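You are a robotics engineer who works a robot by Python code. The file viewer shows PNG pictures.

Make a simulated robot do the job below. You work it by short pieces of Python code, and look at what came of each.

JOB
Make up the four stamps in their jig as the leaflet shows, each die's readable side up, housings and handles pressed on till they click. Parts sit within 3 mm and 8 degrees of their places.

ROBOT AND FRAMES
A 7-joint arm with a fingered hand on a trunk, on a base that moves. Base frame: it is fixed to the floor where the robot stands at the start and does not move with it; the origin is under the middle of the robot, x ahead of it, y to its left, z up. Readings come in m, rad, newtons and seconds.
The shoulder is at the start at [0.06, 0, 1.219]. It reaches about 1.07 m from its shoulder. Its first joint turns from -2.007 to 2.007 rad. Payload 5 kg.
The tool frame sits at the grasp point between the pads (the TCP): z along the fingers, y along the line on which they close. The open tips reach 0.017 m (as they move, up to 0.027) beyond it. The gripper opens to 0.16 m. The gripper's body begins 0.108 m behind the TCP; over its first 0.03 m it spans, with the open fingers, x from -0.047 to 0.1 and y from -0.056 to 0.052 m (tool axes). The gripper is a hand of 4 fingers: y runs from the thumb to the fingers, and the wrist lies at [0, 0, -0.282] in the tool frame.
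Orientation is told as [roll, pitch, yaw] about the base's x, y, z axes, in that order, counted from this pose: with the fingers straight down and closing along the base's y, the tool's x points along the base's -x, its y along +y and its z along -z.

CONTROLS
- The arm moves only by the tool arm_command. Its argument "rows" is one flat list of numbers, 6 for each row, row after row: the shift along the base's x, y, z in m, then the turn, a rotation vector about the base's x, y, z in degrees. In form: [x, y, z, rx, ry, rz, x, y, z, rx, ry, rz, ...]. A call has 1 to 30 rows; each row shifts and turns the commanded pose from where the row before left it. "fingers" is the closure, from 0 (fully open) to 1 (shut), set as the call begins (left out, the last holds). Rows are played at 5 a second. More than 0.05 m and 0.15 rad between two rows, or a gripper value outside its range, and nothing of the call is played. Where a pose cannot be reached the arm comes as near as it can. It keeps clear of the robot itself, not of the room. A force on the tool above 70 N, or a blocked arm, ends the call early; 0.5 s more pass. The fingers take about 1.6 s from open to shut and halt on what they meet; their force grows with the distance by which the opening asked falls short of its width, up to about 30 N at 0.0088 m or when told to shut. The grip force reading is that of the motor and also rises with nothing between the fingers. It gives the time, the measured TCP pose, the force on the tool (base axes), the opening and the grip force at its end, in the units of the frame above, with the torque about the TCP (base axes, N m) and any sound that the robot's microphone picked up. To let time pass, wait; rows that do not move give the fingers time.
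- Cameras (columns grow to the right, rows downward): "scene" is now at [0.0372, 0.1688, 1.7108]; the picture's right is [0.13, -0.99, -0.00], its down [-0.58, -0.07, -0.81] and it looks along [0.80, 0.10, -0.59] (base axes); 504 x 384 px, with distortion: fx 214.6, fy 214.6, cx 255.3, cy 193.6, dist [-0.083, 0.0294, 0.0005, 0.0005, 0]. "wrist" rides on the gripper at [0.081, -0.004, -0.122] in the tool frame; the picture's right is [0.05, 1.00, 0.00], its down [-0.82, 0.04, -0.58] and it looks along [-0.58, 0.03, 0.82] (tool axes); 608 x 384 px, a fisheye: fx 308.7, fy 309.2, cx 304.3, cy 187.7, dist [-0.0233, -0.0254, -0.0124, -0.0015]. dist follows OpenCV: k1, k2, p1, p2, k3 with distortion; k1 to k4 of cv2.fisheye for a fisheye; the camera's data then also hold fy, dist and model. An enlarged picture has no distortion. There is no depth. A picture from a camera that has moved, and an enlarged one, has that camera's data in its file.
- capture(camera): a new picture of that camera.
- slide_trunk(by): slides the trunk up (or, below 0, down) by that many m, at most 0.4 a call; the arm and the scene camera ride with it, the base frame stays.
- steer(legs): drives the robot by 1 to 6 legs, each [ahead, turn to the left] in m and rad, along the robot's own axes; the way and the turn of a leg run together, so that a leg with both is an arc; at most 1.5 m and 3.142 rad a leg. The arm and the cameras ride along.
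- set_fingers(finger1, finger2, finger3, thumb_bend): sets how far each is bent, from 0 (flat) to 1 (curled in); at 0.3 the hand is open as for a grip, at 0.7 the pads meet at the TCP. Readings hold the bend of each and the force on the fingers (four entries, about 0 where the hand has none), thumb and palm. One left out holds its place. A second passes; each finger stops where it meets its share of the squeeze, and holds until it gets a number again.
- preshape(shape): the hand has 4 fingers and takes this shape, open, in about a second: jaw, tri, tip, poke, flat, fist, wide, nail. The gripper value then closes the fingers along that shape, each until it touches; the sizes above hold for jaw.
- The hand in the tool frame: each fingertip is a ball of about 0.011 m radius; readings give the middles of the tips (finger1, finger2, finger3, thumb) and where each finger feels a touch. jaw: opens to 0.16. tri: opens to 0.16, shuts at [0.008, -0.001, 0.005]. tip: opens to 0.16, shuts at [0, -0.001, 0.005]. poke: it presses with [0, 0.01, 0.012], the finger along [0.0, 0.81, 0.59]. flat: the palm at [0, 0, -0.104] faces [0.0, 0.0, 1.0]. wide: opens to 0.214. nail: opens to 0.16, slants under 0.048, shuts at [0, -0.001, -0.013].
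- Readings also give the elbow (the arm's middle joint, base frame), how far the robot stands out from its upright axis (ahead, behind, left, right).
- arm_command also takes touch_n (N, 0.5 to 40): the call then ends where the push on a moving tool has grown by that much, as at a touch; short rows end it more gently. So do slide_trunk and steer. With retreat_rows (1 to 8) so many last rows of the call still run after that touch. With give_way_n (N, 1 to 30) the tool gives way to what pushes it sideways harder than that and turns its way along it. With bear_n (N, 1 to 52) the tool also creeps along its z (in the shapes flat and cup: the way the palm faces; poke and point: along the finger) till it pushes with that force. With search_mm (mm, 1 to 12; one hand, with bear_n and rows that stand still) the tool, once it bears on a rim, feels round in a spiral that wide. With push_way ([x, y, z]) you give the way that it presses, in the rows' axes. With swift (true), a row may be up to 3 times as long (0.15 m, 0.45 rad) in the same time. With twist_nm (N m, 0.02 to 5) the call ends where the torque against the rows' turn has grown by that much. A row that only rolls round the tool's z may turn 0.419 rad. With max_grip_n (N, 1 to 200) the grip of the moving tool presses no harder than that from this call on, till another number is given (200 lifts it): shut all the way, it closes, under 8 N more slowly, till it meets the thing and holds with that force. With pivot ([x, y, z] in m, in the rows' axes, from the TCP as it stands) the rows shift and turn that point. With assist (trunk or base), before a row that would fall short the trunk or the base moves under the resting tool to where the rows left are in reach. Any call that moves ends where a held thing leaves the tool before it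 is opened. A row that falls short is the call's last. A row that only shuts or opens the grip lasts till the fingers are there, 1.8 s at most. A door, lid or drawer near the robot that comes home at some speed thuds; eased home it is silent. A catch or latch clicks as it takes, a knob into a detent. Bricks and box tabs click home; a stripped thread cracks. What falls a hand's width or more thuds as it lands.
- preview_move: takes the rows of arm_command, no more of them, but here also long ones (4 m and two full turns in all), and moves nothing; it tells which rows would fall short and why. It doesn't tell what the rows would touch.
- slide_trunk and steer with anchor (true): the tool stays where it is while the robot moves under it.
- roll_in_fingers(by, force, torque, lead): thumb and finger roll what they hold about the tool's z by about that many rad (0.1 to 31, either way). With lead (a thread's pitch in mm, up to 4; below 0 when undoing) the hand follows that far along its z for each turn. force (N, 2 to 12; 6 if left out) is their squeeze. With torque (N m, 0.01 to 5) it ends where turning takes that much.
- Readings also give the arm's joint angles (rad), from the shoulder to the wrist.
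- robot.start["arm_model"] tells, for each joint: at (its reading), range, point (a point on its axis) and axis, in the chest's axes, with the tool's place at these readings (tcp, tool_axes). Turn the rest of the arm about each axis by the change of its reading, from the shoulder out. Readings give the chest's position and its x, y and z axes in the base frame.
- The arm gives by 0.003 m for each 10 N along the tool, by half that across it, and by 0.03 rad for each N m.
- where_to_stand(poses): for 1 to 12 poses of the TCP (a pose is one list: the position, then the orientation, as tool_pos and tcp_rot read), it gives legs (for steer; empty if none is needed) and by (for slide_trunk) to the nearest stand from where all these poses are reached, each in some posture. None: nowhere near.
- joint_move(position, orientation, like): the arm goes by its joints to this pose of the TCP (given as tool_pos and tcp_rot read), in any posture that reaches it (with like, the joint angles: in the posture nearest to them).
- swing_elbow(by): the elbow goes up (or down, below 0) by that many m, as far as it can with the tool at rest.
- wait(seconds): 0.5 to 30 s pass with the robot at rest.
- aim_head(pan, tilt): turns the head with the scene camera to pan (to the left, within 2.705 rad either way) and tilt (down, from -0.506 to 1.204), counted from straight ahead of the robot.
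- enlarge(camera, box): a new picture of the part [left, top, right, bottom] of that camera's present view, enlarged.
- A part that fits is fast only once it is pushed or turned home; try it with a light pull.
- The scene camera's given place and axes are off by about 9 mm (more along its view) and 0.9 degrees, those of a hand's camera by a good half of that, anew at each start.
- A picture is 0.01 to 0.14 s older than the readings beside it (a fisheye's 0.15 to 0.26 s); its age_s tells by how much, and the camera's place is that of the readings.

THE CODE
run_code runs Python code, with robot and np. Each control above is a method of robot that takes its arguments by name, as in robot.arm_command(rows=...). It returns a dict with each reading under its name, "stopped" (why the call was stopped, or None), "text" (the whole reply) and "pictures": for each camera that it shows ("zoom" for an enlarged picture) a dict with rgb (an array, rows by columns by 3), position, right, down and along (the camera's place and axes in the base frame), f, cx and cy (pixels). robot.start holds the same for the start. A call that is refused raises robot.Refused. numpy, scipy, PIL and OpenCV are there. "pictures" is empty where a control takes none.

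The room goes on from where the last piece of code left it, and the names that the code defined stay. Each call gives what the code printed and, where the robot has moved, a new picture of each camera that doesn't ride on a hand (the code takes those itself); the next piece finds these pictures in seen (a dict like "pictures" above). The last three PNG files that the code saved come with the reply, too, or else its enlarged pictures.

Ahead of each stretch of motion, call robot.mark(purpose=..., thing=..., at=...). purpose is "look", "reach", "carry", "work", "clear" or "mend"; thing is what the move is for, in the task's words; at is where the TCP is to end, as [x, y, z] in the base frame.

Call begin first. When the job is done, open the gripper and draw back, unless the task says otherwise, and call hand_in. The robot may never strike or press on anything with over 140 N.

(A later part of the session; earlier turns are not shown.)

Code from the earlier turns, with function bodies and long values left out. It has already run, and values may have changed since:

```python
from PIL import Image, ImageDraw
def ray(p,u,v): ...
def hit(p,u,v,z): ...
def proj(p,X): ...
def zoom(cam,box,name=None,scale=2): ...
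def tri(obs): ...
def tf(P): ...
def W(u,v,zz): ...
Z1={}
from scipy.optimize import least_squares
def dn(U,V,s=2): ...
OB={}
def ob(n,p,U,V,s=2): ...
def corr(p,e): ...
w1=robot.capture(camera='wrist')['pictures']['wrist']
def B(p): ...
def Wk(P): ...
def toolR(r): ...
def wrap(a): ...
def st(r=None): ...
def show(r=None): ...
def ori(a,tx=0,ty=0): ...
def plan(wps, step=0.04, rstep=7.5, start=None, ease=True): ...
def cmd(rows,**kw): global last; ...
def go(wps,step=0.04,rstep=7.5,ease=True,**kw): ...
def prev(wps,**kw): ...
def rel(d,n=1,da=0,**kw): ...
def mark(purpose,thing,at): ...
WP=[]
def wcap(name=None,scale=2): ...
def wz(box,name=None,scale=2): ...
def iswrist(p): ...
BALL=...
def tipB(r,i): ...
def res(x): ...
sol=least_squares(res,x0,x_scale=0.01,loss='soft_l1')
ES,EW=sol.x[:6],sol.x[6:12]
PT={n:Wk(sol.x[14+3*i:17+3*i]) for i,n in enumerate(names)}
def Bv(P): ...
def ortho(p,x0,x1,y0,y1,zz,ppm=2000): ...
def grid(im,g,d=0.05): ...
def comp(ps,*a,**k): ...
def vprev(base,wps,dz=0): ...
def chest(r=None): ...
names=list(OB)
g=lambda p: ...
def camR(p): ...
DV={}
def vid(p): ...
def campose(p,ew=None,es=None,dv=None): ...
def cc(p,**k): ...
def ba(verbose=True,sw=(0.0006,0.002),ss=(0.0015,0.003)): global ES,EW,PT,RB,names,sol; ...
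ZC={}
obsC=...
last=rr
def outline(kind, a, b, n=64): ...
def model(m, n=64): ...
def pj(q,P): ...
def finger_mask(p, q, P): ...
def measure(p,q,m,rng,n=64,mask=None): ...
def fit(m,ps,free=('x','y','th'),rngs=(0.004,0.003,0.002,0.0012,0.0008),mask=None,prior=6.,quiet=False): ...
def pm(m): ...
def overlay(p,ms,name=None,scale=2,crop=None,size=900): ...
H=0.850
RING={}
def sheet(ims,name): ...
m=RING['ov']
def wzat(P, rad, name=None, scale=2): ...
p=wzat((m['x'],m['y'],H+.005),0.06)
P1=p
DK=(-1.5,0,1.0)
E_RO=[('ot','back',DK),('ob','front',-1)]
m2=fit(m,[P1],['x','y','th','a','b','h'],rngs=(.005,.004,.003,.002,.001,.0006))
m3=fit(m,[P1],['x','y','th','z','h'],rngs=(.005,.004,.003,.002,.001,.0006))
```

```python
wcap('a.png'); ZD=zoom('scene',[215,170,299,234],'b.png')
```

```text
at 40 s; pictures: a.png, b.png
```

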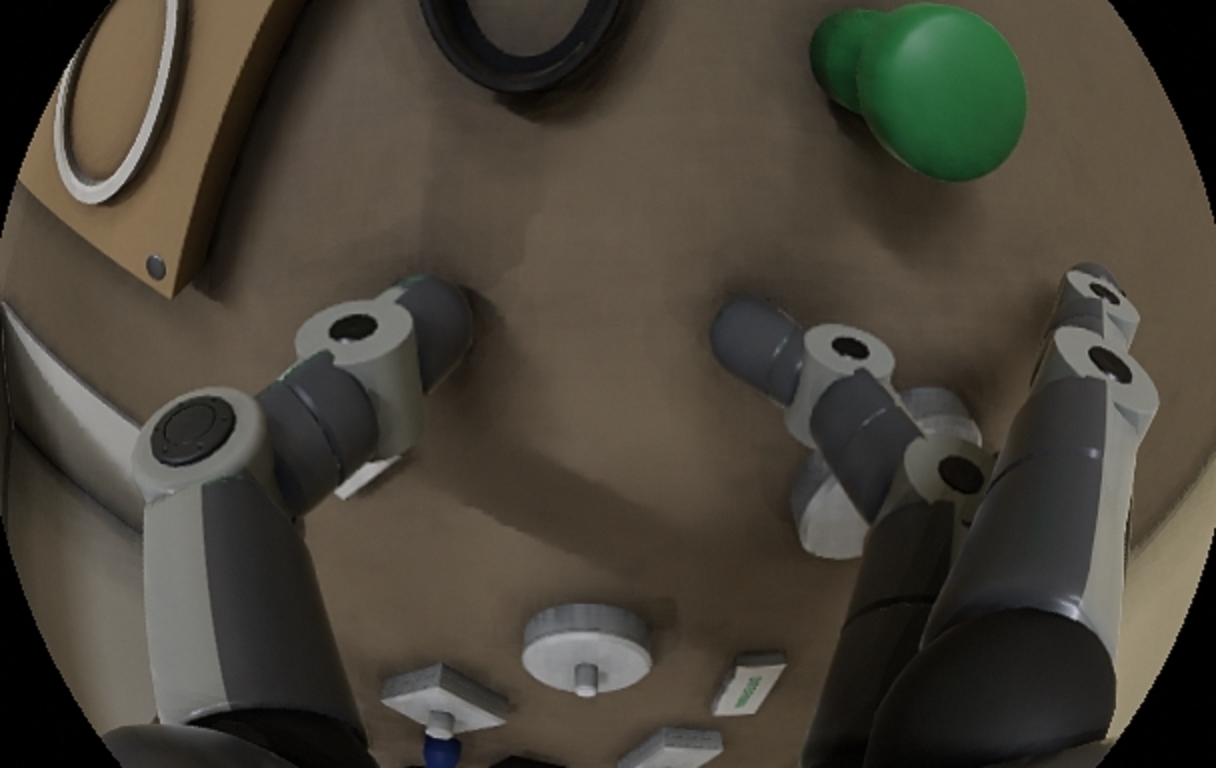

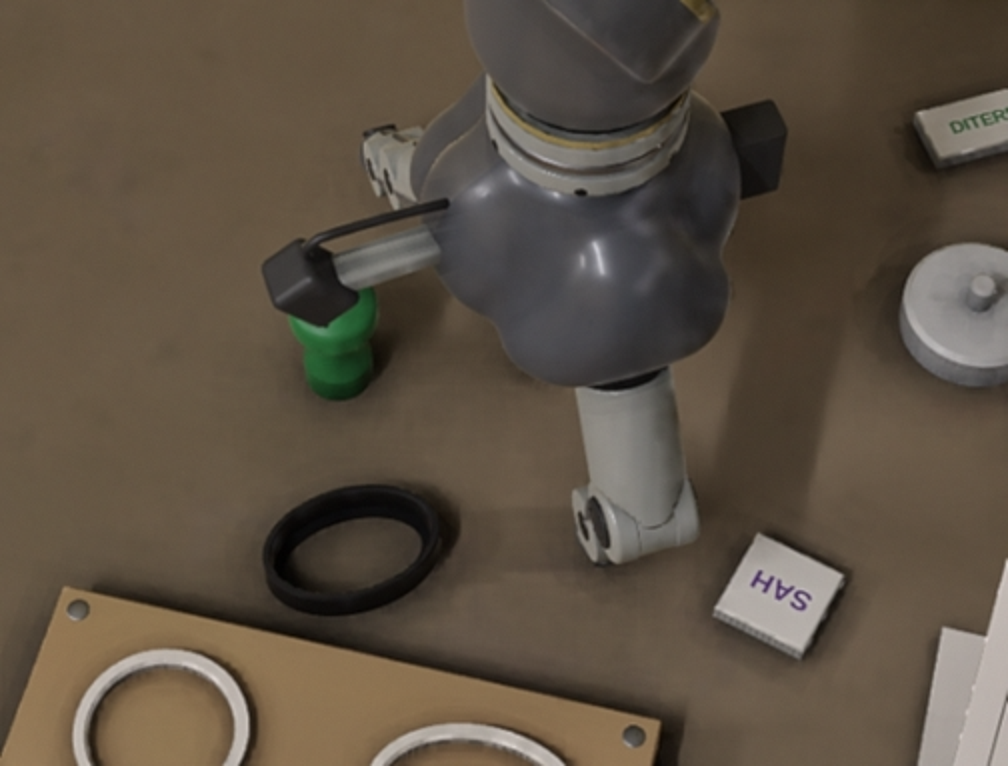

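```python
H=0.8505
P=Wk(hit(cc(ZD),*dn(352,549),H+.006)); print(P)
m=dict(RING['ov']); m.update(x=P[0],y=P[1],z=H,th=35,h=.0115)
P2=wz([180,0,520,150])
m=fit(m,[ZD],['x','y','th'],rngs=(.005,.004,.003,.002,.0015)); overlay(ZD,[m],'a.png',crop=1.5,size=500)
RING['ov']=m
grid(*ortho(ZD,-0.76,-0.45,0.18,0.45,H+.006,ppm=3500),d=0.02).save('b.png')
print('jig screws',[Wk(hit(cc(ZD),*dn(*a),0.869)) for a in [(77,609),(633,735)]],PT['sBL'],PT['sBR'])
print('corners',[Wk(hit(cc(ZD),*dn(*a),0.8685)) for a in [(65,587),(659,720)]])
print('green',tri([(cc(Z1['j']),)+dn(310,80),(cc(WP[-1]),)+dn(947,95)]) @np.eye(3), Wk(tri([(cc(Z1['j']),)+dn(310,80),(cc(WP[-1]),)+dn(947,95)])))
```

```text
[-0.6391  0.2753  0.8565]
{'x': -638.94, 'y': 275.34, 'z': 850.5, 'h': 11.5, 'th': 31.36, 'a': 64.24, 'b': 44.08, 'wall': 3.0, 'n': 64, 'med': 0.17}
jig screws [array([-0.7229,  0.225 ,  0.869 ]), array([-0.5276,  0.2241,  0.869 ])] [-0.7219  0.2256  0.8677] [-0.5268  0.2232  0.8695]
corners [array([-0.7298,  0.2322,  0.8685]), array([-0.5202,  0.2316,  0.8685])]
green [1.3511 0.3251 0.8985] [-0.6625  0.3467  0.8985]
at 40 s; pictures: a.png, b.png
```

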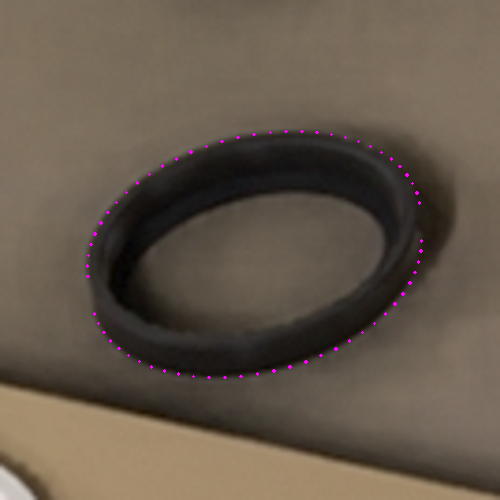

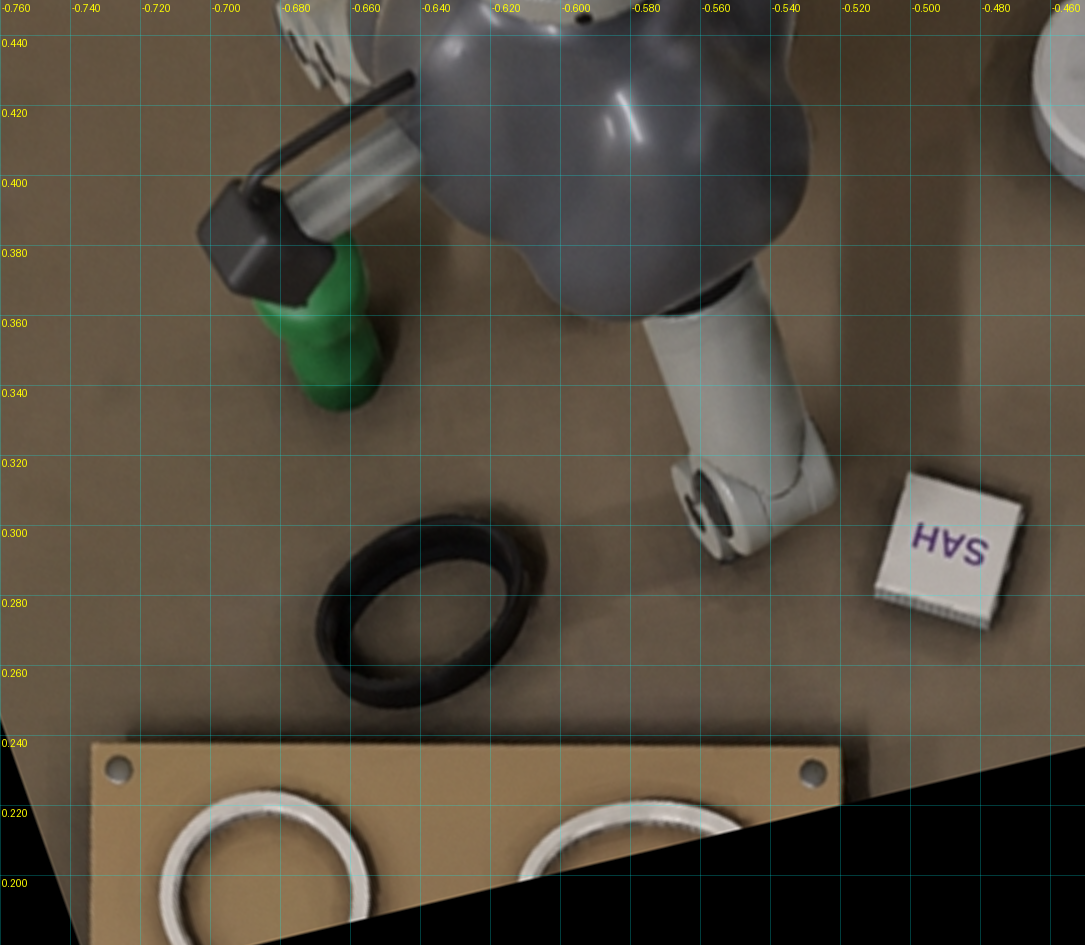

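```python
def T(x,y,z_,a,tau=0): return (x,y,z_,a,tau*np.cos(np.radians(a)),tau*np.sin(np.radians(a)))
m=RING['ov']
mark('mend','oval ring',(m['x'],m['y'],0.869))
go([T(-0.578,0.333,0.915,34),T(-0.61,0.305,0.94,70,1),T(-0.635,0.28,0.925,108,2),T(m['x'],m['y'],0.897,115,2)],fingers=0.53,rstep=8)
p=wzat((m['x'],m['y'],H+.005),0.065); P1=p
m2=fit(m,[p],['x','y','th'],rngs=(.005,.004,.003,.002,.001,.0006)); overlay(p,[m2],'a.png')
m3=fit(m2,[p],['x','y','th','z','h'],rngs=(.002,.001,.0006))
```

```text
t 43.5 stop None | p [-0.6384  0.2757  0.8965] rpy [  1.9  -0.  115. ] F [ 0.1 -0.3  0. ] w 0.0747 grip 0.2
   tips [0.0003, 0.0481, 0.0062] [0.0005, -0.0499, 0.0034] ff [0.0, 0.1, 0.0, 0.0, 0.1, 0.0] q [-0.29, 0.988, 0.932, 1.862, -1.292, 1.0, -0.834] elbow [-0.3176  0.2141  1.4105] chest [-0.3136 -0.1832  1.2193] 72.6
   >> joints allow a turn about the tool's z of: [5.585, -2.094]
{'x': -634.37, 'y': 274.66, 'z': 850.5, 'h': 11.5, 'th': 31.27, 'a': 64.24, 'b': 44.08, 'wall': 3.0, 'n': 61, 'med': 0.12}
{'x': -634.32, 'y': 274.6, 'z': 850.73, 'h': 11.43, 'th': 31.28, 'a': 64.24, 'b': 44.08, 'wall': 3.0, 'n': 64, 'med': 0.15}
at 44 s; pictures: scene, a.png
```

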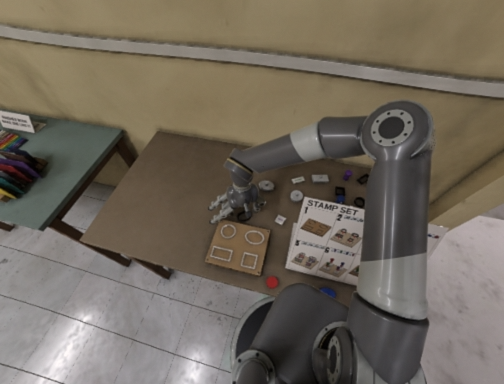

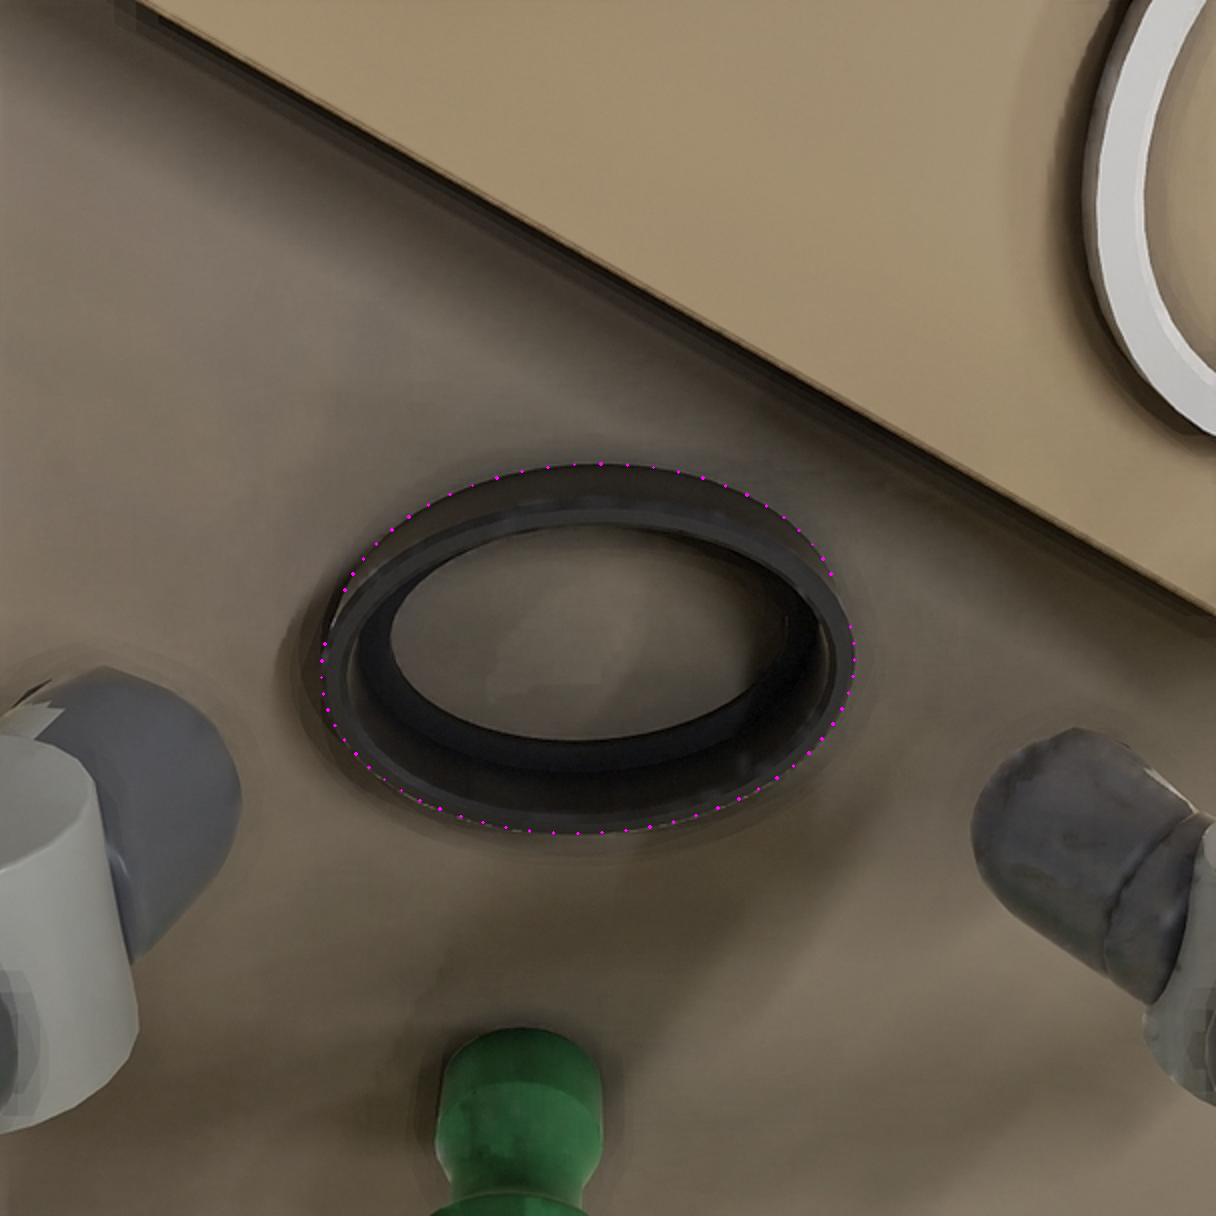

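```python
wD=wcap('a.png'); ZE={}
ZE['a']=wz([300,0,560,200],'b.png'); ZE['b']=wz([60,0,320,260],'c.png')
p=wzat((m['x'],m['y'],H+.005),0.065); m2=fit(m2,[p],['x','y','th'],rngs=(.003,.002,.001,.0006)); P1=p
```

```text
{'x': -634.36, 'y': 274.67, 'z': 850.5, 'h': 11.5, 'th': 31.29, 'a': 64.24, 'b': 44.08, 'wall': 3.0, 'n': 62, 'med': 0.13}
at 44 s; pictures: a.png, b.png, c.png
```

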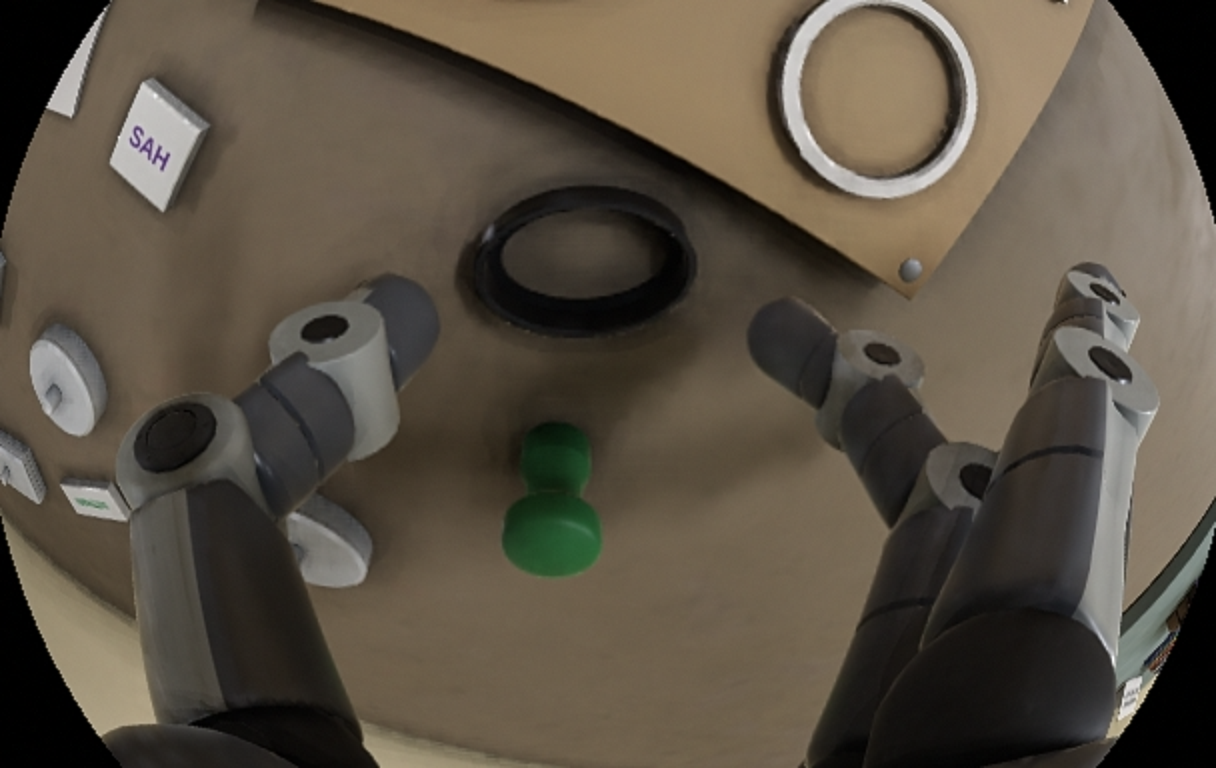

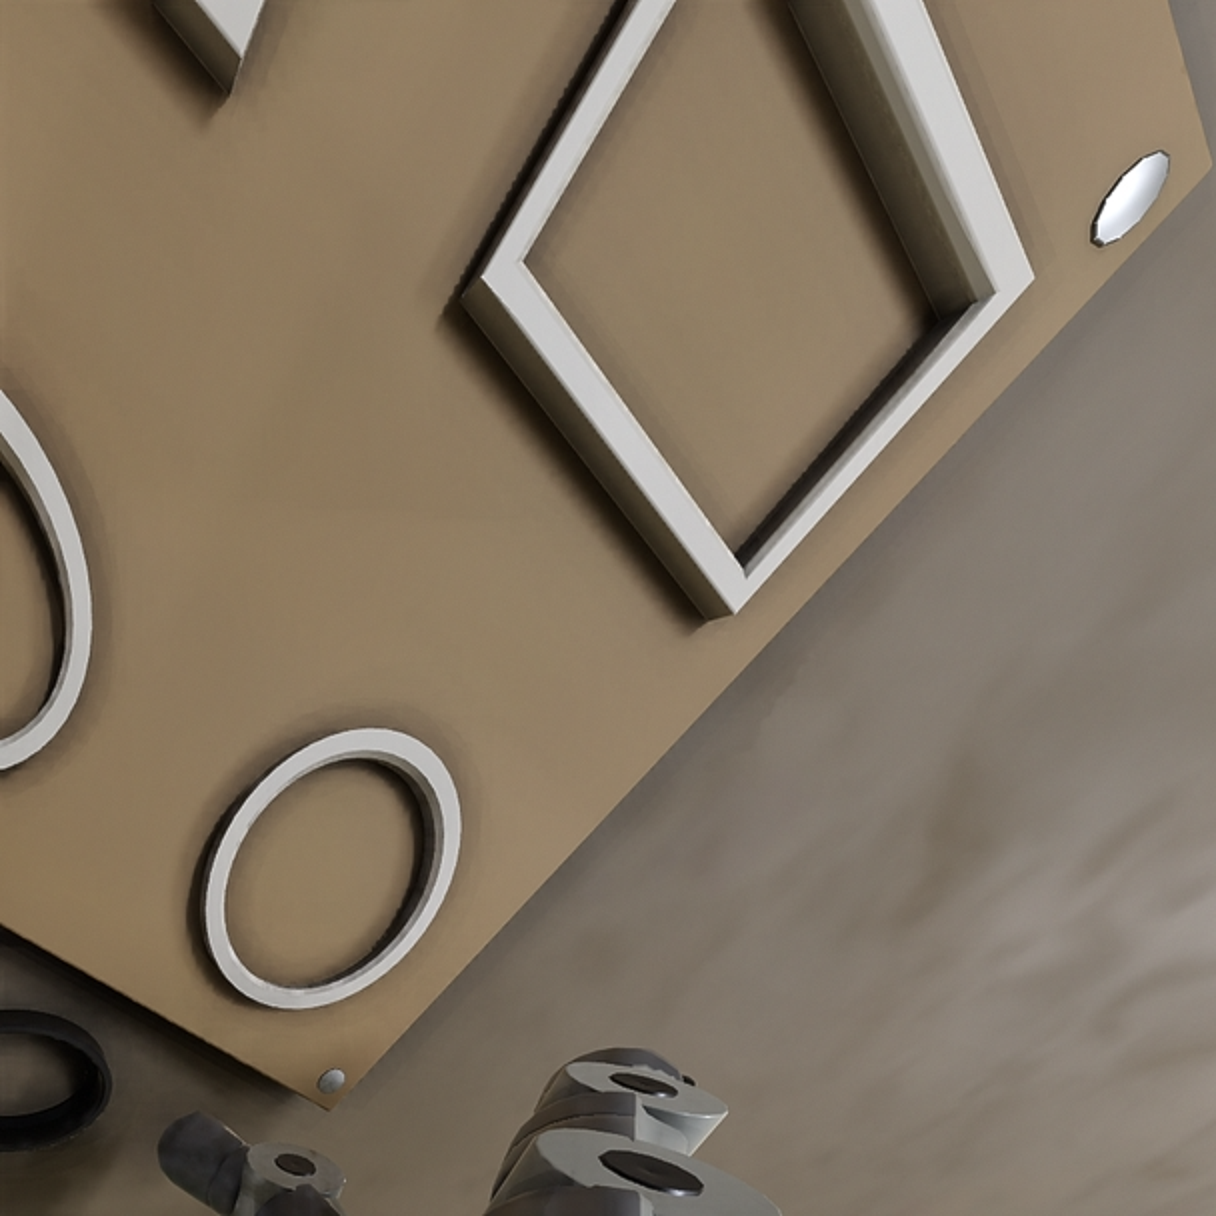

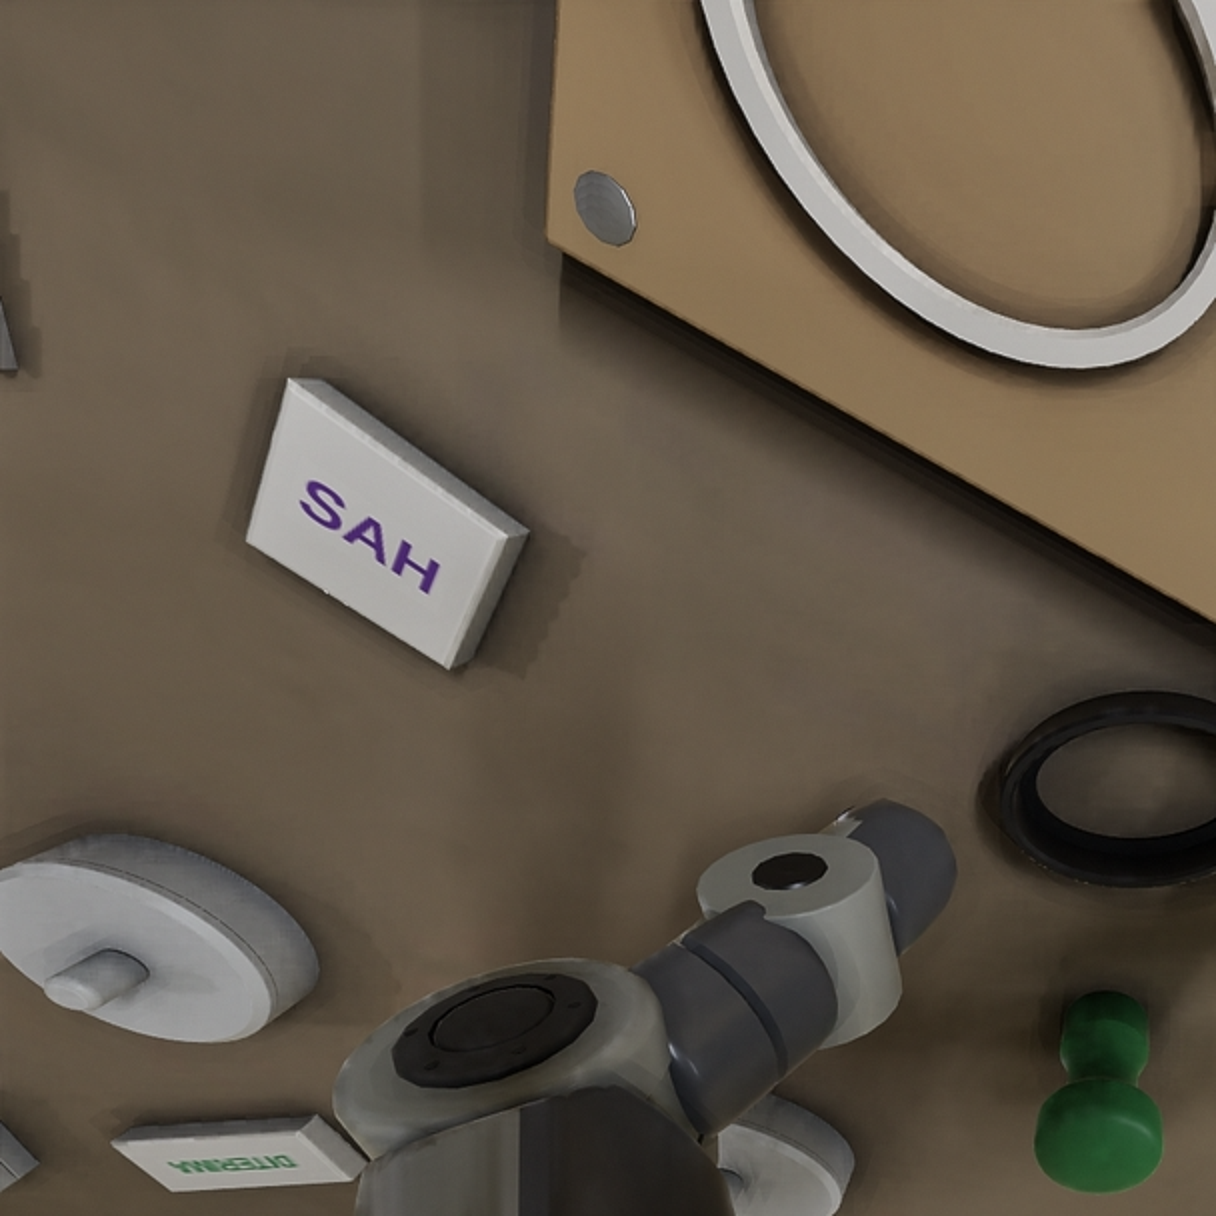

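```python
for n,a in dict(r3=(483,275),r2=(735,612),r1=(1034,277),sFL=(1130,198),sBL=(331,1081),q2=(241,58)).items(): ob(n,ZE['a'],*a)
for n,a in dict(sBR=(605,208),ropeg=(68,993)).items(): ob(n,ZE['b'],*a)
for n,a in obsC.items(): ob(n,ZC['a'],*a)
ob('sBL',ZD,77,609); ob('sBR',ZD,633,735); ob('ropeg',ZD,984,289)
ob('sBR',WP[-2],156,266)
for n in ('d1','d2','d3','d4','lBR','tBR'): OB.pop(n)
import inspect
def ba(verbose=True,sw=(0.0006,0.002),ss=(0.0015,0.003)):
    global ES,EW,PT,sol,names,RB
    names=[n for n in OB if len(OB[n])>1]
    pics={}
    for i,n in enumerate(names):
        for p,u,v in OB[n]: pics.setdefault(id(p),[p,[],[]]); pics[id(p)][1].append(i); pics[id(p)][2].append((u,v))
    vs=sorted({vid(p) for p,_,_ in pics.values()}); nv=len(vs); o=14+6*nv
    G=[[names.index(n) for n in g] for g in (['sFL','sBL','sFR','sBR'],['r1','r2','r3','r4','q1','q2','q3','q4'])]
    def res(x):
        es,ew=x[:6],x[6:12]; out=[es[:3]/[0.005,0.005,0.009],es[3:]/0.009,ew[:3]/0.0035,ew[3:]/0.006]
        P=x[o:].reshape(-1,3); D=x[14:o].reshape(-1,6)
        for g in G: out.append((P[g,2]-P[g,2].mean())/0.0001)
        for v_,d in zip(vs,D):
            s_=sw if v_[0]=='w' else ss; out+= [d[:3]/s_[0],d[3:]/s_[1]]
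        for p,ii,uv in pics.values():
            e=((proj(cc(p,ew=ew,es=es,dv=D[vs.index(vid(p))]),P[ii])-np.array(uv))/0.6).ravel(); out.append(np.sign(e)*np.sqrt(2*(np.sqrt(1+e*e)-1)))
        for (p,i,pts) in BALL:
            C=tipB(p['r'],i); q=cc(p,ew=ew,dv=np.zeros(6))
            for U,V in pts:
                o_,d=ray(q,*dn(U,V)); out.append([(np.linalg.norm(np.cross(C-o_,d))-x[12+(i==1)])/0.0025])
        out.append((x[12:14]-0.011)/0.001)
        return np.concatenate(out)
    x0=np.concatenate([ES,EW,[.0115,.0105]]+[DV.get(v_,np.zeros(6)) for v_ in vs]+[B(PT[n]) if n in PT else tri([(cc(p),u,v) for p,u,v in OB[n]]) for n in names])
    sol=least_squares(res,x0,x_scale=0.003,max_nfev=30)
    sd=np.sqrt(np.diag(np.linalg.inv(sol.jac.T@sol.jac)))
    ES,EW,RB=sol.x[:6],sol.x[6:12],sol.x[12:14]
    print(sol.x[:14],'\n',sd[:14],np.std(sol.fun))
    for k,v_ in enumerate(vs): DV[v_]=sol.x[14+6*k:20+6*k]; print(v_[:2],DV[v_]*1000)
    PT={n:Wk(sol.x[o+3*i:o+3+3*i]) for i,n in enumerate(names)}
    if verbose:
        for n in names: print(n,PT[n],*[np.round(proj(cc(p),B(PT[n]))[0]-[u,v],1) for p,u,v in OB[n]])
ba()
m2=fit(m2,[P1],['x','y','th'],rngs=(.003,.002,.001,.0006)); fit(m2,[P1],['x','y','th','z','h'],rngs=(.003,.002,.001,.0006));fit(m2,[ZD],['x','y','th'],rngs=(.005,.003,.002));
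```

```text
[ 0.0024  0.0053  0.0169  0.0065  0.0051  0.0081  0.0027  0.0048  0.0041  0.003  -0.0035  0.0003  0.0113  0.0107] 
 [0.0022 0.0022 0.0024 0.0024 0.0026 0.0025 0.0006 0.0011 0.0016 0.0018 0.0019 0.0021 0.0007 0.0007] 0.5527689910241509
('s', np.float64(0.0372)) [-0.0206  0.1734 -0.3325  1.6359 -0.6345  1.1021]
('s', np.float64(0.8848)) [ 0.0075  0.1189  0.0117  0.1893  0.5007 -1.0581]
('s', np.float64(0.9985)) [-0.2692 -0.3337 -0.3727 -0.9225  0.8422 -0.5538]
('w', 16.2) [ 0.026  -0.0228  0.0734 -0.2946 -0.0881  0.0768]
('w', 20.6) [-0.3511  0.456  -0.6647  1.3791  2.3494  1.076 ]
('w', 23.3) [ 0.3983  0.2674  0.7238 -0.7357 -0.7711  0.1911]
('w', 33.5) [-0.6298 -0.5307 -0.5514 -0.6765  0.9474  0.7095]
('w', 40.3) [ 0.2316 -0.3084 -0.291  -0.2618 -0.299   0.1086]
('w', 43.5) [ 0.3704  0.1455  0.821   1.8753  0.2538 -2.3969]
sFL [-0.7211  0.0628  0.8684] [-0.3 -0.4] [0.4 0.1] [-0.1  0.2] [0.1 0.2]
sBL [-0.7196  0.2271  0.8684] [-0.5 -0.1] [-0.1  0.1] [-0.1  0.1] [0.1 0.2] [0.5 0.3] [-0.3 -0.1] [ 0.3 -0.2]
sFR [-0.5268  0.0609  0.8684] [ 0.5 -0.2] [0.3 0.7] [-0.1 -0.1] [0. 0.] [ 0.3 -0.1]
r1 [-0.7139  0.0767  0.8729] [0.5 0.4] [-0.5 -1.3] [-0.2 -1. ] [-0.1 -0.1]
r2 [-0.7135  0.1186  0.8729] [-0.3  0.1] [0.2 0.3] [-0.5  0.4] [ 0.2 -0.2] [0.1 0.2]
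r3 [-0.6376  0.1181  0.8729] [-0.4 -0.3] [-0.2 -0.3] [-0.4  0.4] [-0.1 -0.5] [-0.3  0.1] [-0.3 -0.7]
r4 [-0.6377  0.0759  0.8729] [0.9 0.2] [-0.1  0.2] [ 0.5 -0.4] [-0.2  0. ] [-0.1  0.5]
q1 [-0.5947  0.071   0.8729] [0.9 0. ] [-0.3 -0.7] [ 1.1 -0.2] [-0.9 -0.3] [-0.3  0.7]
q2 [-0.5944  0.1229  0.8729] [-1.1  0.2] [0.4 0. ] [0.3 0.5] [0.3 0.3] [ 0.3 -0.1] [0.2 0.5]
q3 [-0.5424  0.1224  0.8729] [-0.   0.3] [-0.6 -0.2] [-0.4 -0. ] [0.3 0.3] [-0.1 -0.4]
q4 [-0.543   0.07    0.8729] [-0.3  0.2] [-0.  -0.6] [-0.3 -1. ] [0.  0.1] [0.4 0.1]
redpad [-0.4725  0.043   0.858 ] [-0.1 -0.1] [0.2 0.6] [0.3 0.5]
ovpeg [-0.5762  0.4468  0.8767] [ 0.1 -0.2] [0.1 0.1]
ropeg [-0.4353  0.4237  0.8759] [ 0.2 -0.1] [0.2 0.1] [ 0.4 -0.1] [-0.8  0.4] [ 0.1 -0.2] [-0.1  0.3] [-0.2 -0.2]
lTR [-0.0096  0.2462  1.1147] [-0.   0.1] [-0. -0.] [0.  0.1]
lBL [-0.4348  0.104   0.8549] [ 0.3 -0.2] [-0.1 -0. ] [-0.2 -0.2]
lTL [-0.4313  0.2551  1.1154] [ 0.  -0.1] [0. 0.]
ph [-0.2191  0.5811  0.8983] [-0.2  0.3] [-0.2 -0.5]
lbase [-0.4291  0.2965  0.8529] [ 0.2 -0. ] [ 0.2 -0.1] [0.3 0.1] [-0.4 -0.3]
sBR [-0.5256  0.2253  0.8684] [ 0.6 -0.1] [-0.1  0.8] [-0.4 -0. ] [ 0.7 -0.3] [-0.   0.5] [0.4 0. ]
{'x': -636.13, 'y': 276.68, 'z': 850.5, 'h': 11.5, 'th': 31.41, 'a': 64.24, 'b': 44.08, 'wall': 3.0, 'n': 63, 'med': 0.34}
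{'x': -636.44, 'y': 276.86, 'z': 849.67, 'h': 11.3, 'th': 30.9, 'a': 64.24, 'b': 44.08, 'wall': 3.0, 'n': 65, 'med': 0.15}
{'x': -635.98, 'y': 276.66, 'z': 850.5, 'h': 11.5, 'th': 31.06, 'a': 64.24, 'b': 44.08, 'wall': 3.0, 'n': 64, 'med': 0.31}
at 44 s; pictures: none, as the robot has not moved
```

```python
H=0.850
mark('reach','oval ring',(-.6363,.2768,0.869))
go([T(-.6363,.2768,0.880,117,2),T(-.6363,.2768,0.869,117,2)],step=0.006,touch_n=3)
p=wzat((-.6363,.2768,H+.005),0.06); m4=fit(m2,[p],['x','y','th'],rngs=(.003,.002,.001,.0006)); overlay(p,[m4],'a.png',scale=1.5)
```

```text
t 45.6 stop stopped in row 6: the force on the tool changed by as much as was asked; the commanded pose now lies on the row's line, as far along as the tool got | p [-0.6366  0.2774  0.8705] rpy [  2.2   0.1 116.8] F [-0.8  0.   1.8] w 0.0749 grip 0.1
   tips [0.0003, 0.0481, 0.0062] [0.0005, -0.0499, 0.0034] ff [0.0, 0.0, 0.1, 0.1, 1.9, 0.0] q [-0.302, 1.03, 0.895, 1.857, -1.319, 0.955, -0.834] elbow [-0.3218  0.2161  1.3991] chest [-0.3136 -0.1833  1.2193] 72.6
   >> touch: [-, -, -, [-0.002, -0.0561, 0.018]]
   >> joints allow a turn about the tool's z of: [5.585, -2.094]
   >> stopped in row 6: the force on the tool changed by as much as was asked; the commanded pose now lies on the row's line, as far along as the tool got
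{'x': -636.69, 'y': 279.5, 'z': 850.5, 'h': 11.5, 'th': 31.37, 'a': 64.24, 'b': 44.08, 'wall': 3.0, 'n': 62, 'med': 0.52}
at 46 s; pictures: scene, a.png
```

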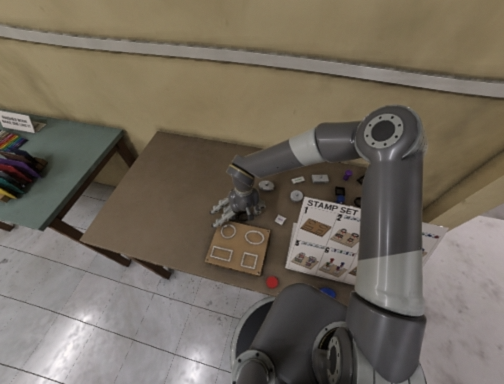

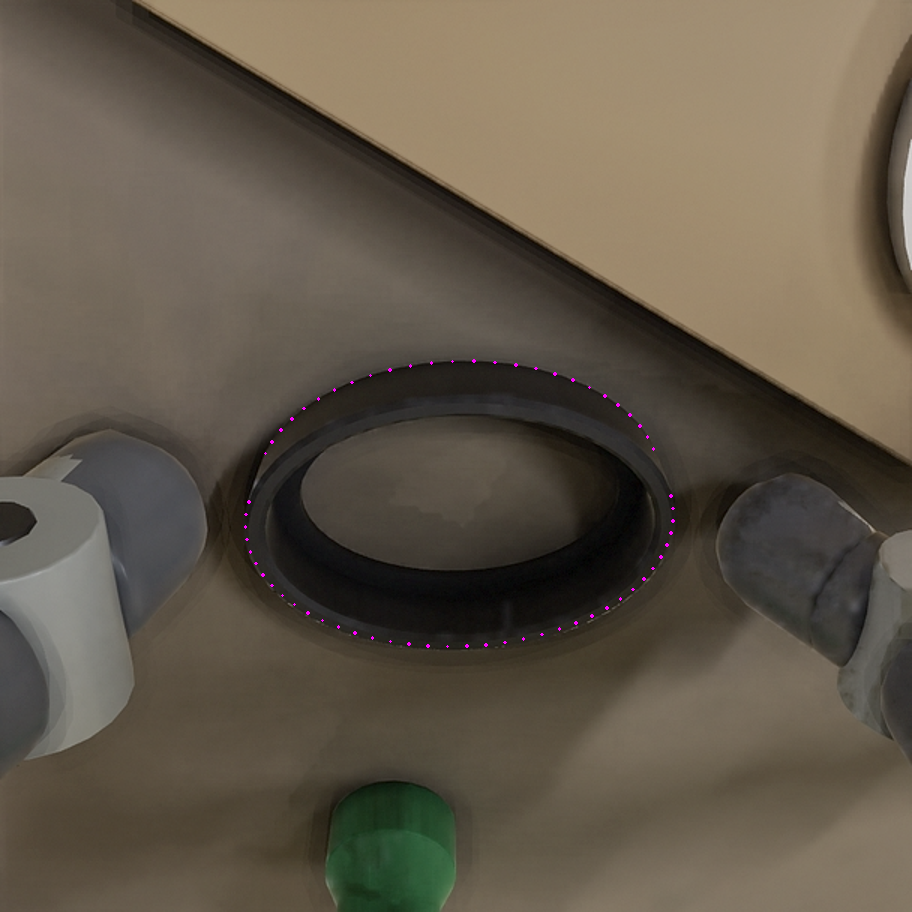

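```python
p=wzat((-.6363,.2768,H+.005),0.06); P3=p
m4=fit(m4,[p],['x','y','th'],rngs=(.003,.002,.001,.0006))
m5=fit(m4,[p],['x','y','th','z','h'],rngs=(.002,.001,.0006))
m6=fit(m4,[p],['x','y','th','z','h','rx','ry'],rngs=(.002,.001,.0006))
def drawtips(im,p,scale):
    q=cc(p); D=ImageDraw.Draw(im)
    for i in (1,3):
        C=tipB(p['r'],i); d=C-q['position']; d/=np.linalg.norm(d); e1=np.cross(d,[0,0,1]); e1/=np.linalg.norm(e1); e2=np.cross(d,e1)
        t=np.linspace(0,6.28,40)
        for u,v in (proj(q,np.r_[C+0.011*(np.outer(np.cos(t),e1)+np.outer(np.sin(t),e2)),[C]])+.5)*scale: D.ellipse([u-1,v-1,u+1,v+1],fill=(0,255,0))
    return im
drawtips(overlay(p,[m5],scale=2),p,2).save('a.png')
print(Wk(p['position']),Wk(cc(p,ew=np.zeros(6))['position']),p['along'],cc(p,ew=np.zeros(6))['along'])
```

```text
{'x': -636.69, 'y': 279.5, 'z': 850.5, 'h': 11.5, 'th': 31.34, 'a': 64.24, 'b': 44.08, 'wall': 3.0, 'n': 62, 'med': 0.51}
{'x': -636.58, 'y': 279.25, 'z': 851.1, 'h': 11.92, 'th': 31.05, 'a': 64.24, 'b': 44.08, 'wall': 3.0, 'n': 66, 'med': 0.19}
Traceback (most recent call last):
  File "code36", line 5, in <module>
    m6=fit(m4,[p],['x','y','th','z','h','rx','ry'],rngs=(.002,.001,.0006))
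  File "code25", line 69, in fit
    s=least_squares(f,[m[k]/SC[k] for k in free],loss='cauchy',f_scale=max(0.6,rng*500))
                       ~^^^
KeyError: 'rx'
at 46 s; pictures: 126_zoom.png
```

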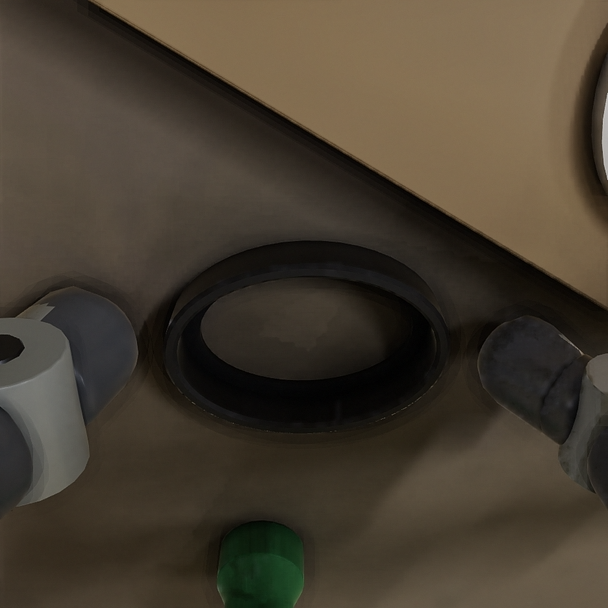

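```python
def drawtips(im,p,scale):
    q=cc(p); D=ImageDraw.Draw(im)
    for i in (1,3):
        C=tipB(p['r'],i); d=C-q['position']; d/=np.linalg.norm(d); e1=np.cross(d,[0,0,1]); e1/=np.linalg.norm(e1); e2=np.cross(d,e1)
        t=np.linspace(0,6.28,40)
        for u,v in (proj(q,np.r_[C+0.011*(np.outer(np.cos(t),e1)+np.outer(np.sin(t),e2)),[C]])+.5)*scale: D.ellipse([u-1,v-1,u+1,v+1],fill=(0,255,0))
    return im
drawtips(overlay(p,[m5],scale=2),p,2).save('a.png')
for pp in (P1,P3): print(Wk(pp['position']),Wk(cc(pp,ew=np.zeros(6),dv=np.zeros(6))['position']),pp['along'],cc(pp,ew=np.zeros(6),dv=np.zeros(6))['along'])
# the jig's back edge in both pictures
for pp,pts in ((P1,[(160,0),(1216,600)]),(P3,[(180,0),(1216,615)])): print([Wk(hit(cc(pp),*dn(*a),0.868)) for a in pts])
```

```text
[-0.5986  0.2066  1.0198] [-0.597   0.2051  1.0183] [ 0.4854 -0.315  -0.8156] [ 0.4862 -0.3161 -0.8147]
[-0.5929  0.2079  0.9927] [-0.5925  0.2085  0.9924] [ 0.4971 -0.2967 -0.8155] [ 0.4975 -0.2972 -0.815 ]
[array([-0.5724,  0.2326,  0.868 ]), array([-0.694 ,  0.2333,  0.868 ])]
[array([-0.5738,  0.236 ,  0.868 ]), array([-0.6851,  0.2365,  0.868 ])]
at 46 s; pictures: a.png
```

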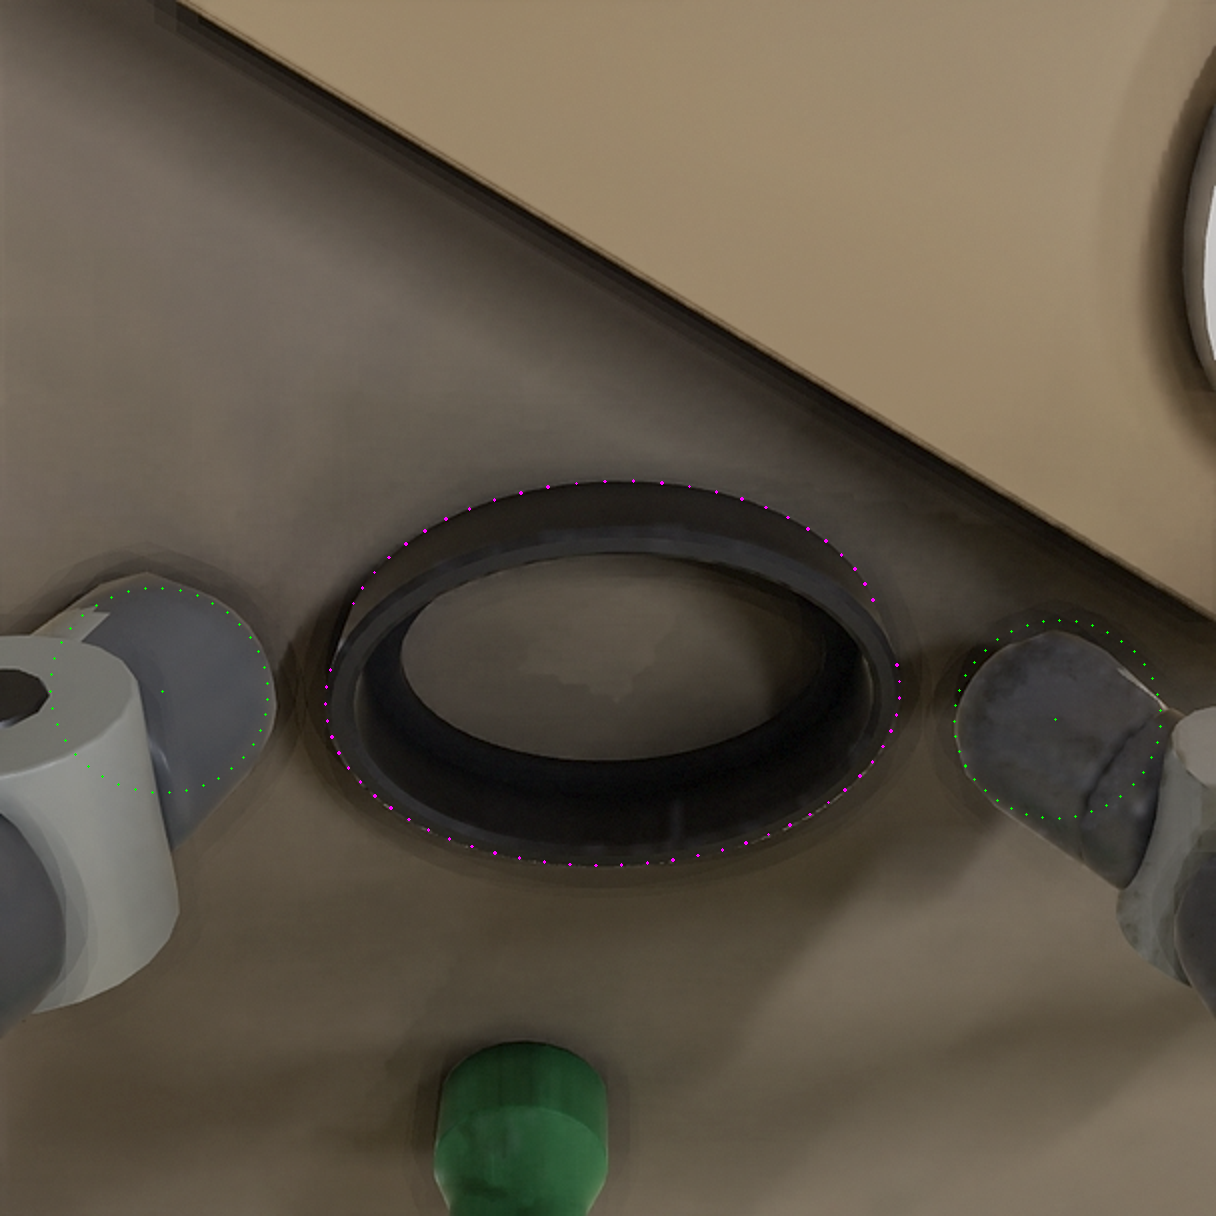

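```python
p0,_=st()
go([T(p0[0]-.0009,p0[1]+.0018,0.8698,118,0)])
cmd([[0]*6],fingers=1.0,max_grip_n=5)
print(last['text'])
p=wzat((-.6363,.2768,H+.005),0.06,'a.png',1.5)
```

```text
t 46.2 stop None | p [-0.6359  0.2785  0.8676] rpy [  0.2   0.1 118.4] F [-0.5  0.3  0.2] w 0.0764 grip 0.0
   tips [-0.0001, 0.0489, 0.006] [-0.0006, -0.0509, 0.0051] ff [0.0, 0.0, 0.1, 0.0, 0.1, 0.0] q [-0.335, 1.025, 0.878, 1.843, -1.333, 0.983, -0.85] elbow [-0.3374  0.2186  1.4001] chest [-0.3131 -0.1831  1.2193] 72.6
   >> joints allow a turn about the tool's z of: [5.585, -2.094]
t 47.7 stop None | p [-0.6386  0.2789  0.8699] rpy [  0.3   0.1 118.4] F [-0.4 -0.   1.7] w 0.0593 grip 5.1
   tips [0.0002, 0.0394, 0.0063] [-0.0004, -0.0418, 0.0044] ff [1.7, 4.2, 0.1, 0.0, 4.5, 0.0] q [-0.333, 1.025, 0.88, 1.843, -1.332, 0.981, -0.852] elbow [-0.3374  0.2186  1.4001] chest [-0.3136 -0.1833  1.2193] 72.6
   >> mean force: [0.22, 0.24, 0.19]
   >> touch: [[0.0299, 0.1152, 0.0015], [0.0019, 0.0312, 0.0052], -, [-0.0005, -0.0318, 0.0049]]
   >> joints allow a turn about the tool's z of: [5.585, -2.094]
time_s: 47.7
tool_pos: [1.2998, 0.3754, 0.8699]
tcp_rot: [0.006, 0.001, -0.618]
ft_force: [0.4, 0.2, 1.7]
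mean force: [0.22, 0.24, 0.19]
ft_torque: [0.18, -0.07, -0.05]
width: 0.0593
finger_force: 5.1
shape: tip
bend: [0.1, 0.56, 0.12, 0.55]
finger forces: [1.7, 4.2, 0.1, 0.0, 4.5, 0.0]
fingertips: [[0.0297, 0.1146, -0.0071], [0.0002, 0.0394, 0.0063], [-0.0308, 0.1129, -0.0051], [-0.0004, -0.0418, 0.0044]]
touch: [[0.0299, 0.1152, 0.0015], [0.0019, 0.0312, 0.0052], -, [-0.0005, -0.0318, 0.0049]]
joint angles: [-0.333, 1.025, 0.88, 1.843, -1.332, 0.981, -0.852]
elbow: [1.0029, 0.2965, 1.4001]
joints allow a turn about the tool's z of: [5.585, -2.094]
trunk travel left (down, up): [-0.828, 0.162]
robot x, y, heading: [0.8012, 0.6434, -1.417]
stands out: [0.454, 0.302, 0.567, 0.345]
chest position: [0.8041, 0.6466, 1.2193]
chest axes: [[0.1512, -0.9885, 0.0001], [0.9885, 0.1512, -0.0002], [0.0002, 0.0001, 1.0]]
head pan, tilt: [0.548, 1.0]
Traceback (most recent call last):
  File "code38", line 6, in <module>
    p=wzat((-.6363,.2768,H+.005),0.06,'a.png',1.5)
  File "code27", line 9, in wzat
    return wz(box,name,scale)
  File "code14", line 3, in wz
    p=zoom('wrist',box,name,scale); p['r']=last; return p
  File "code4", line 6, in zoom
    im=Image.fromarray(p['rgb']); im.resize((im.width*scale,im.height*scale),Image.BICUBIC).save(name)
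                                  ~~~~~~~~~^^^^^^^^^^^^^^^^^^^^^^^^^^^^^^^^^^^^^^^^^^^^^^^^
TypeError: 'float' object cannot be interpreted as an integer
at 48 s; pictures: scene, 129_zoom.png
```

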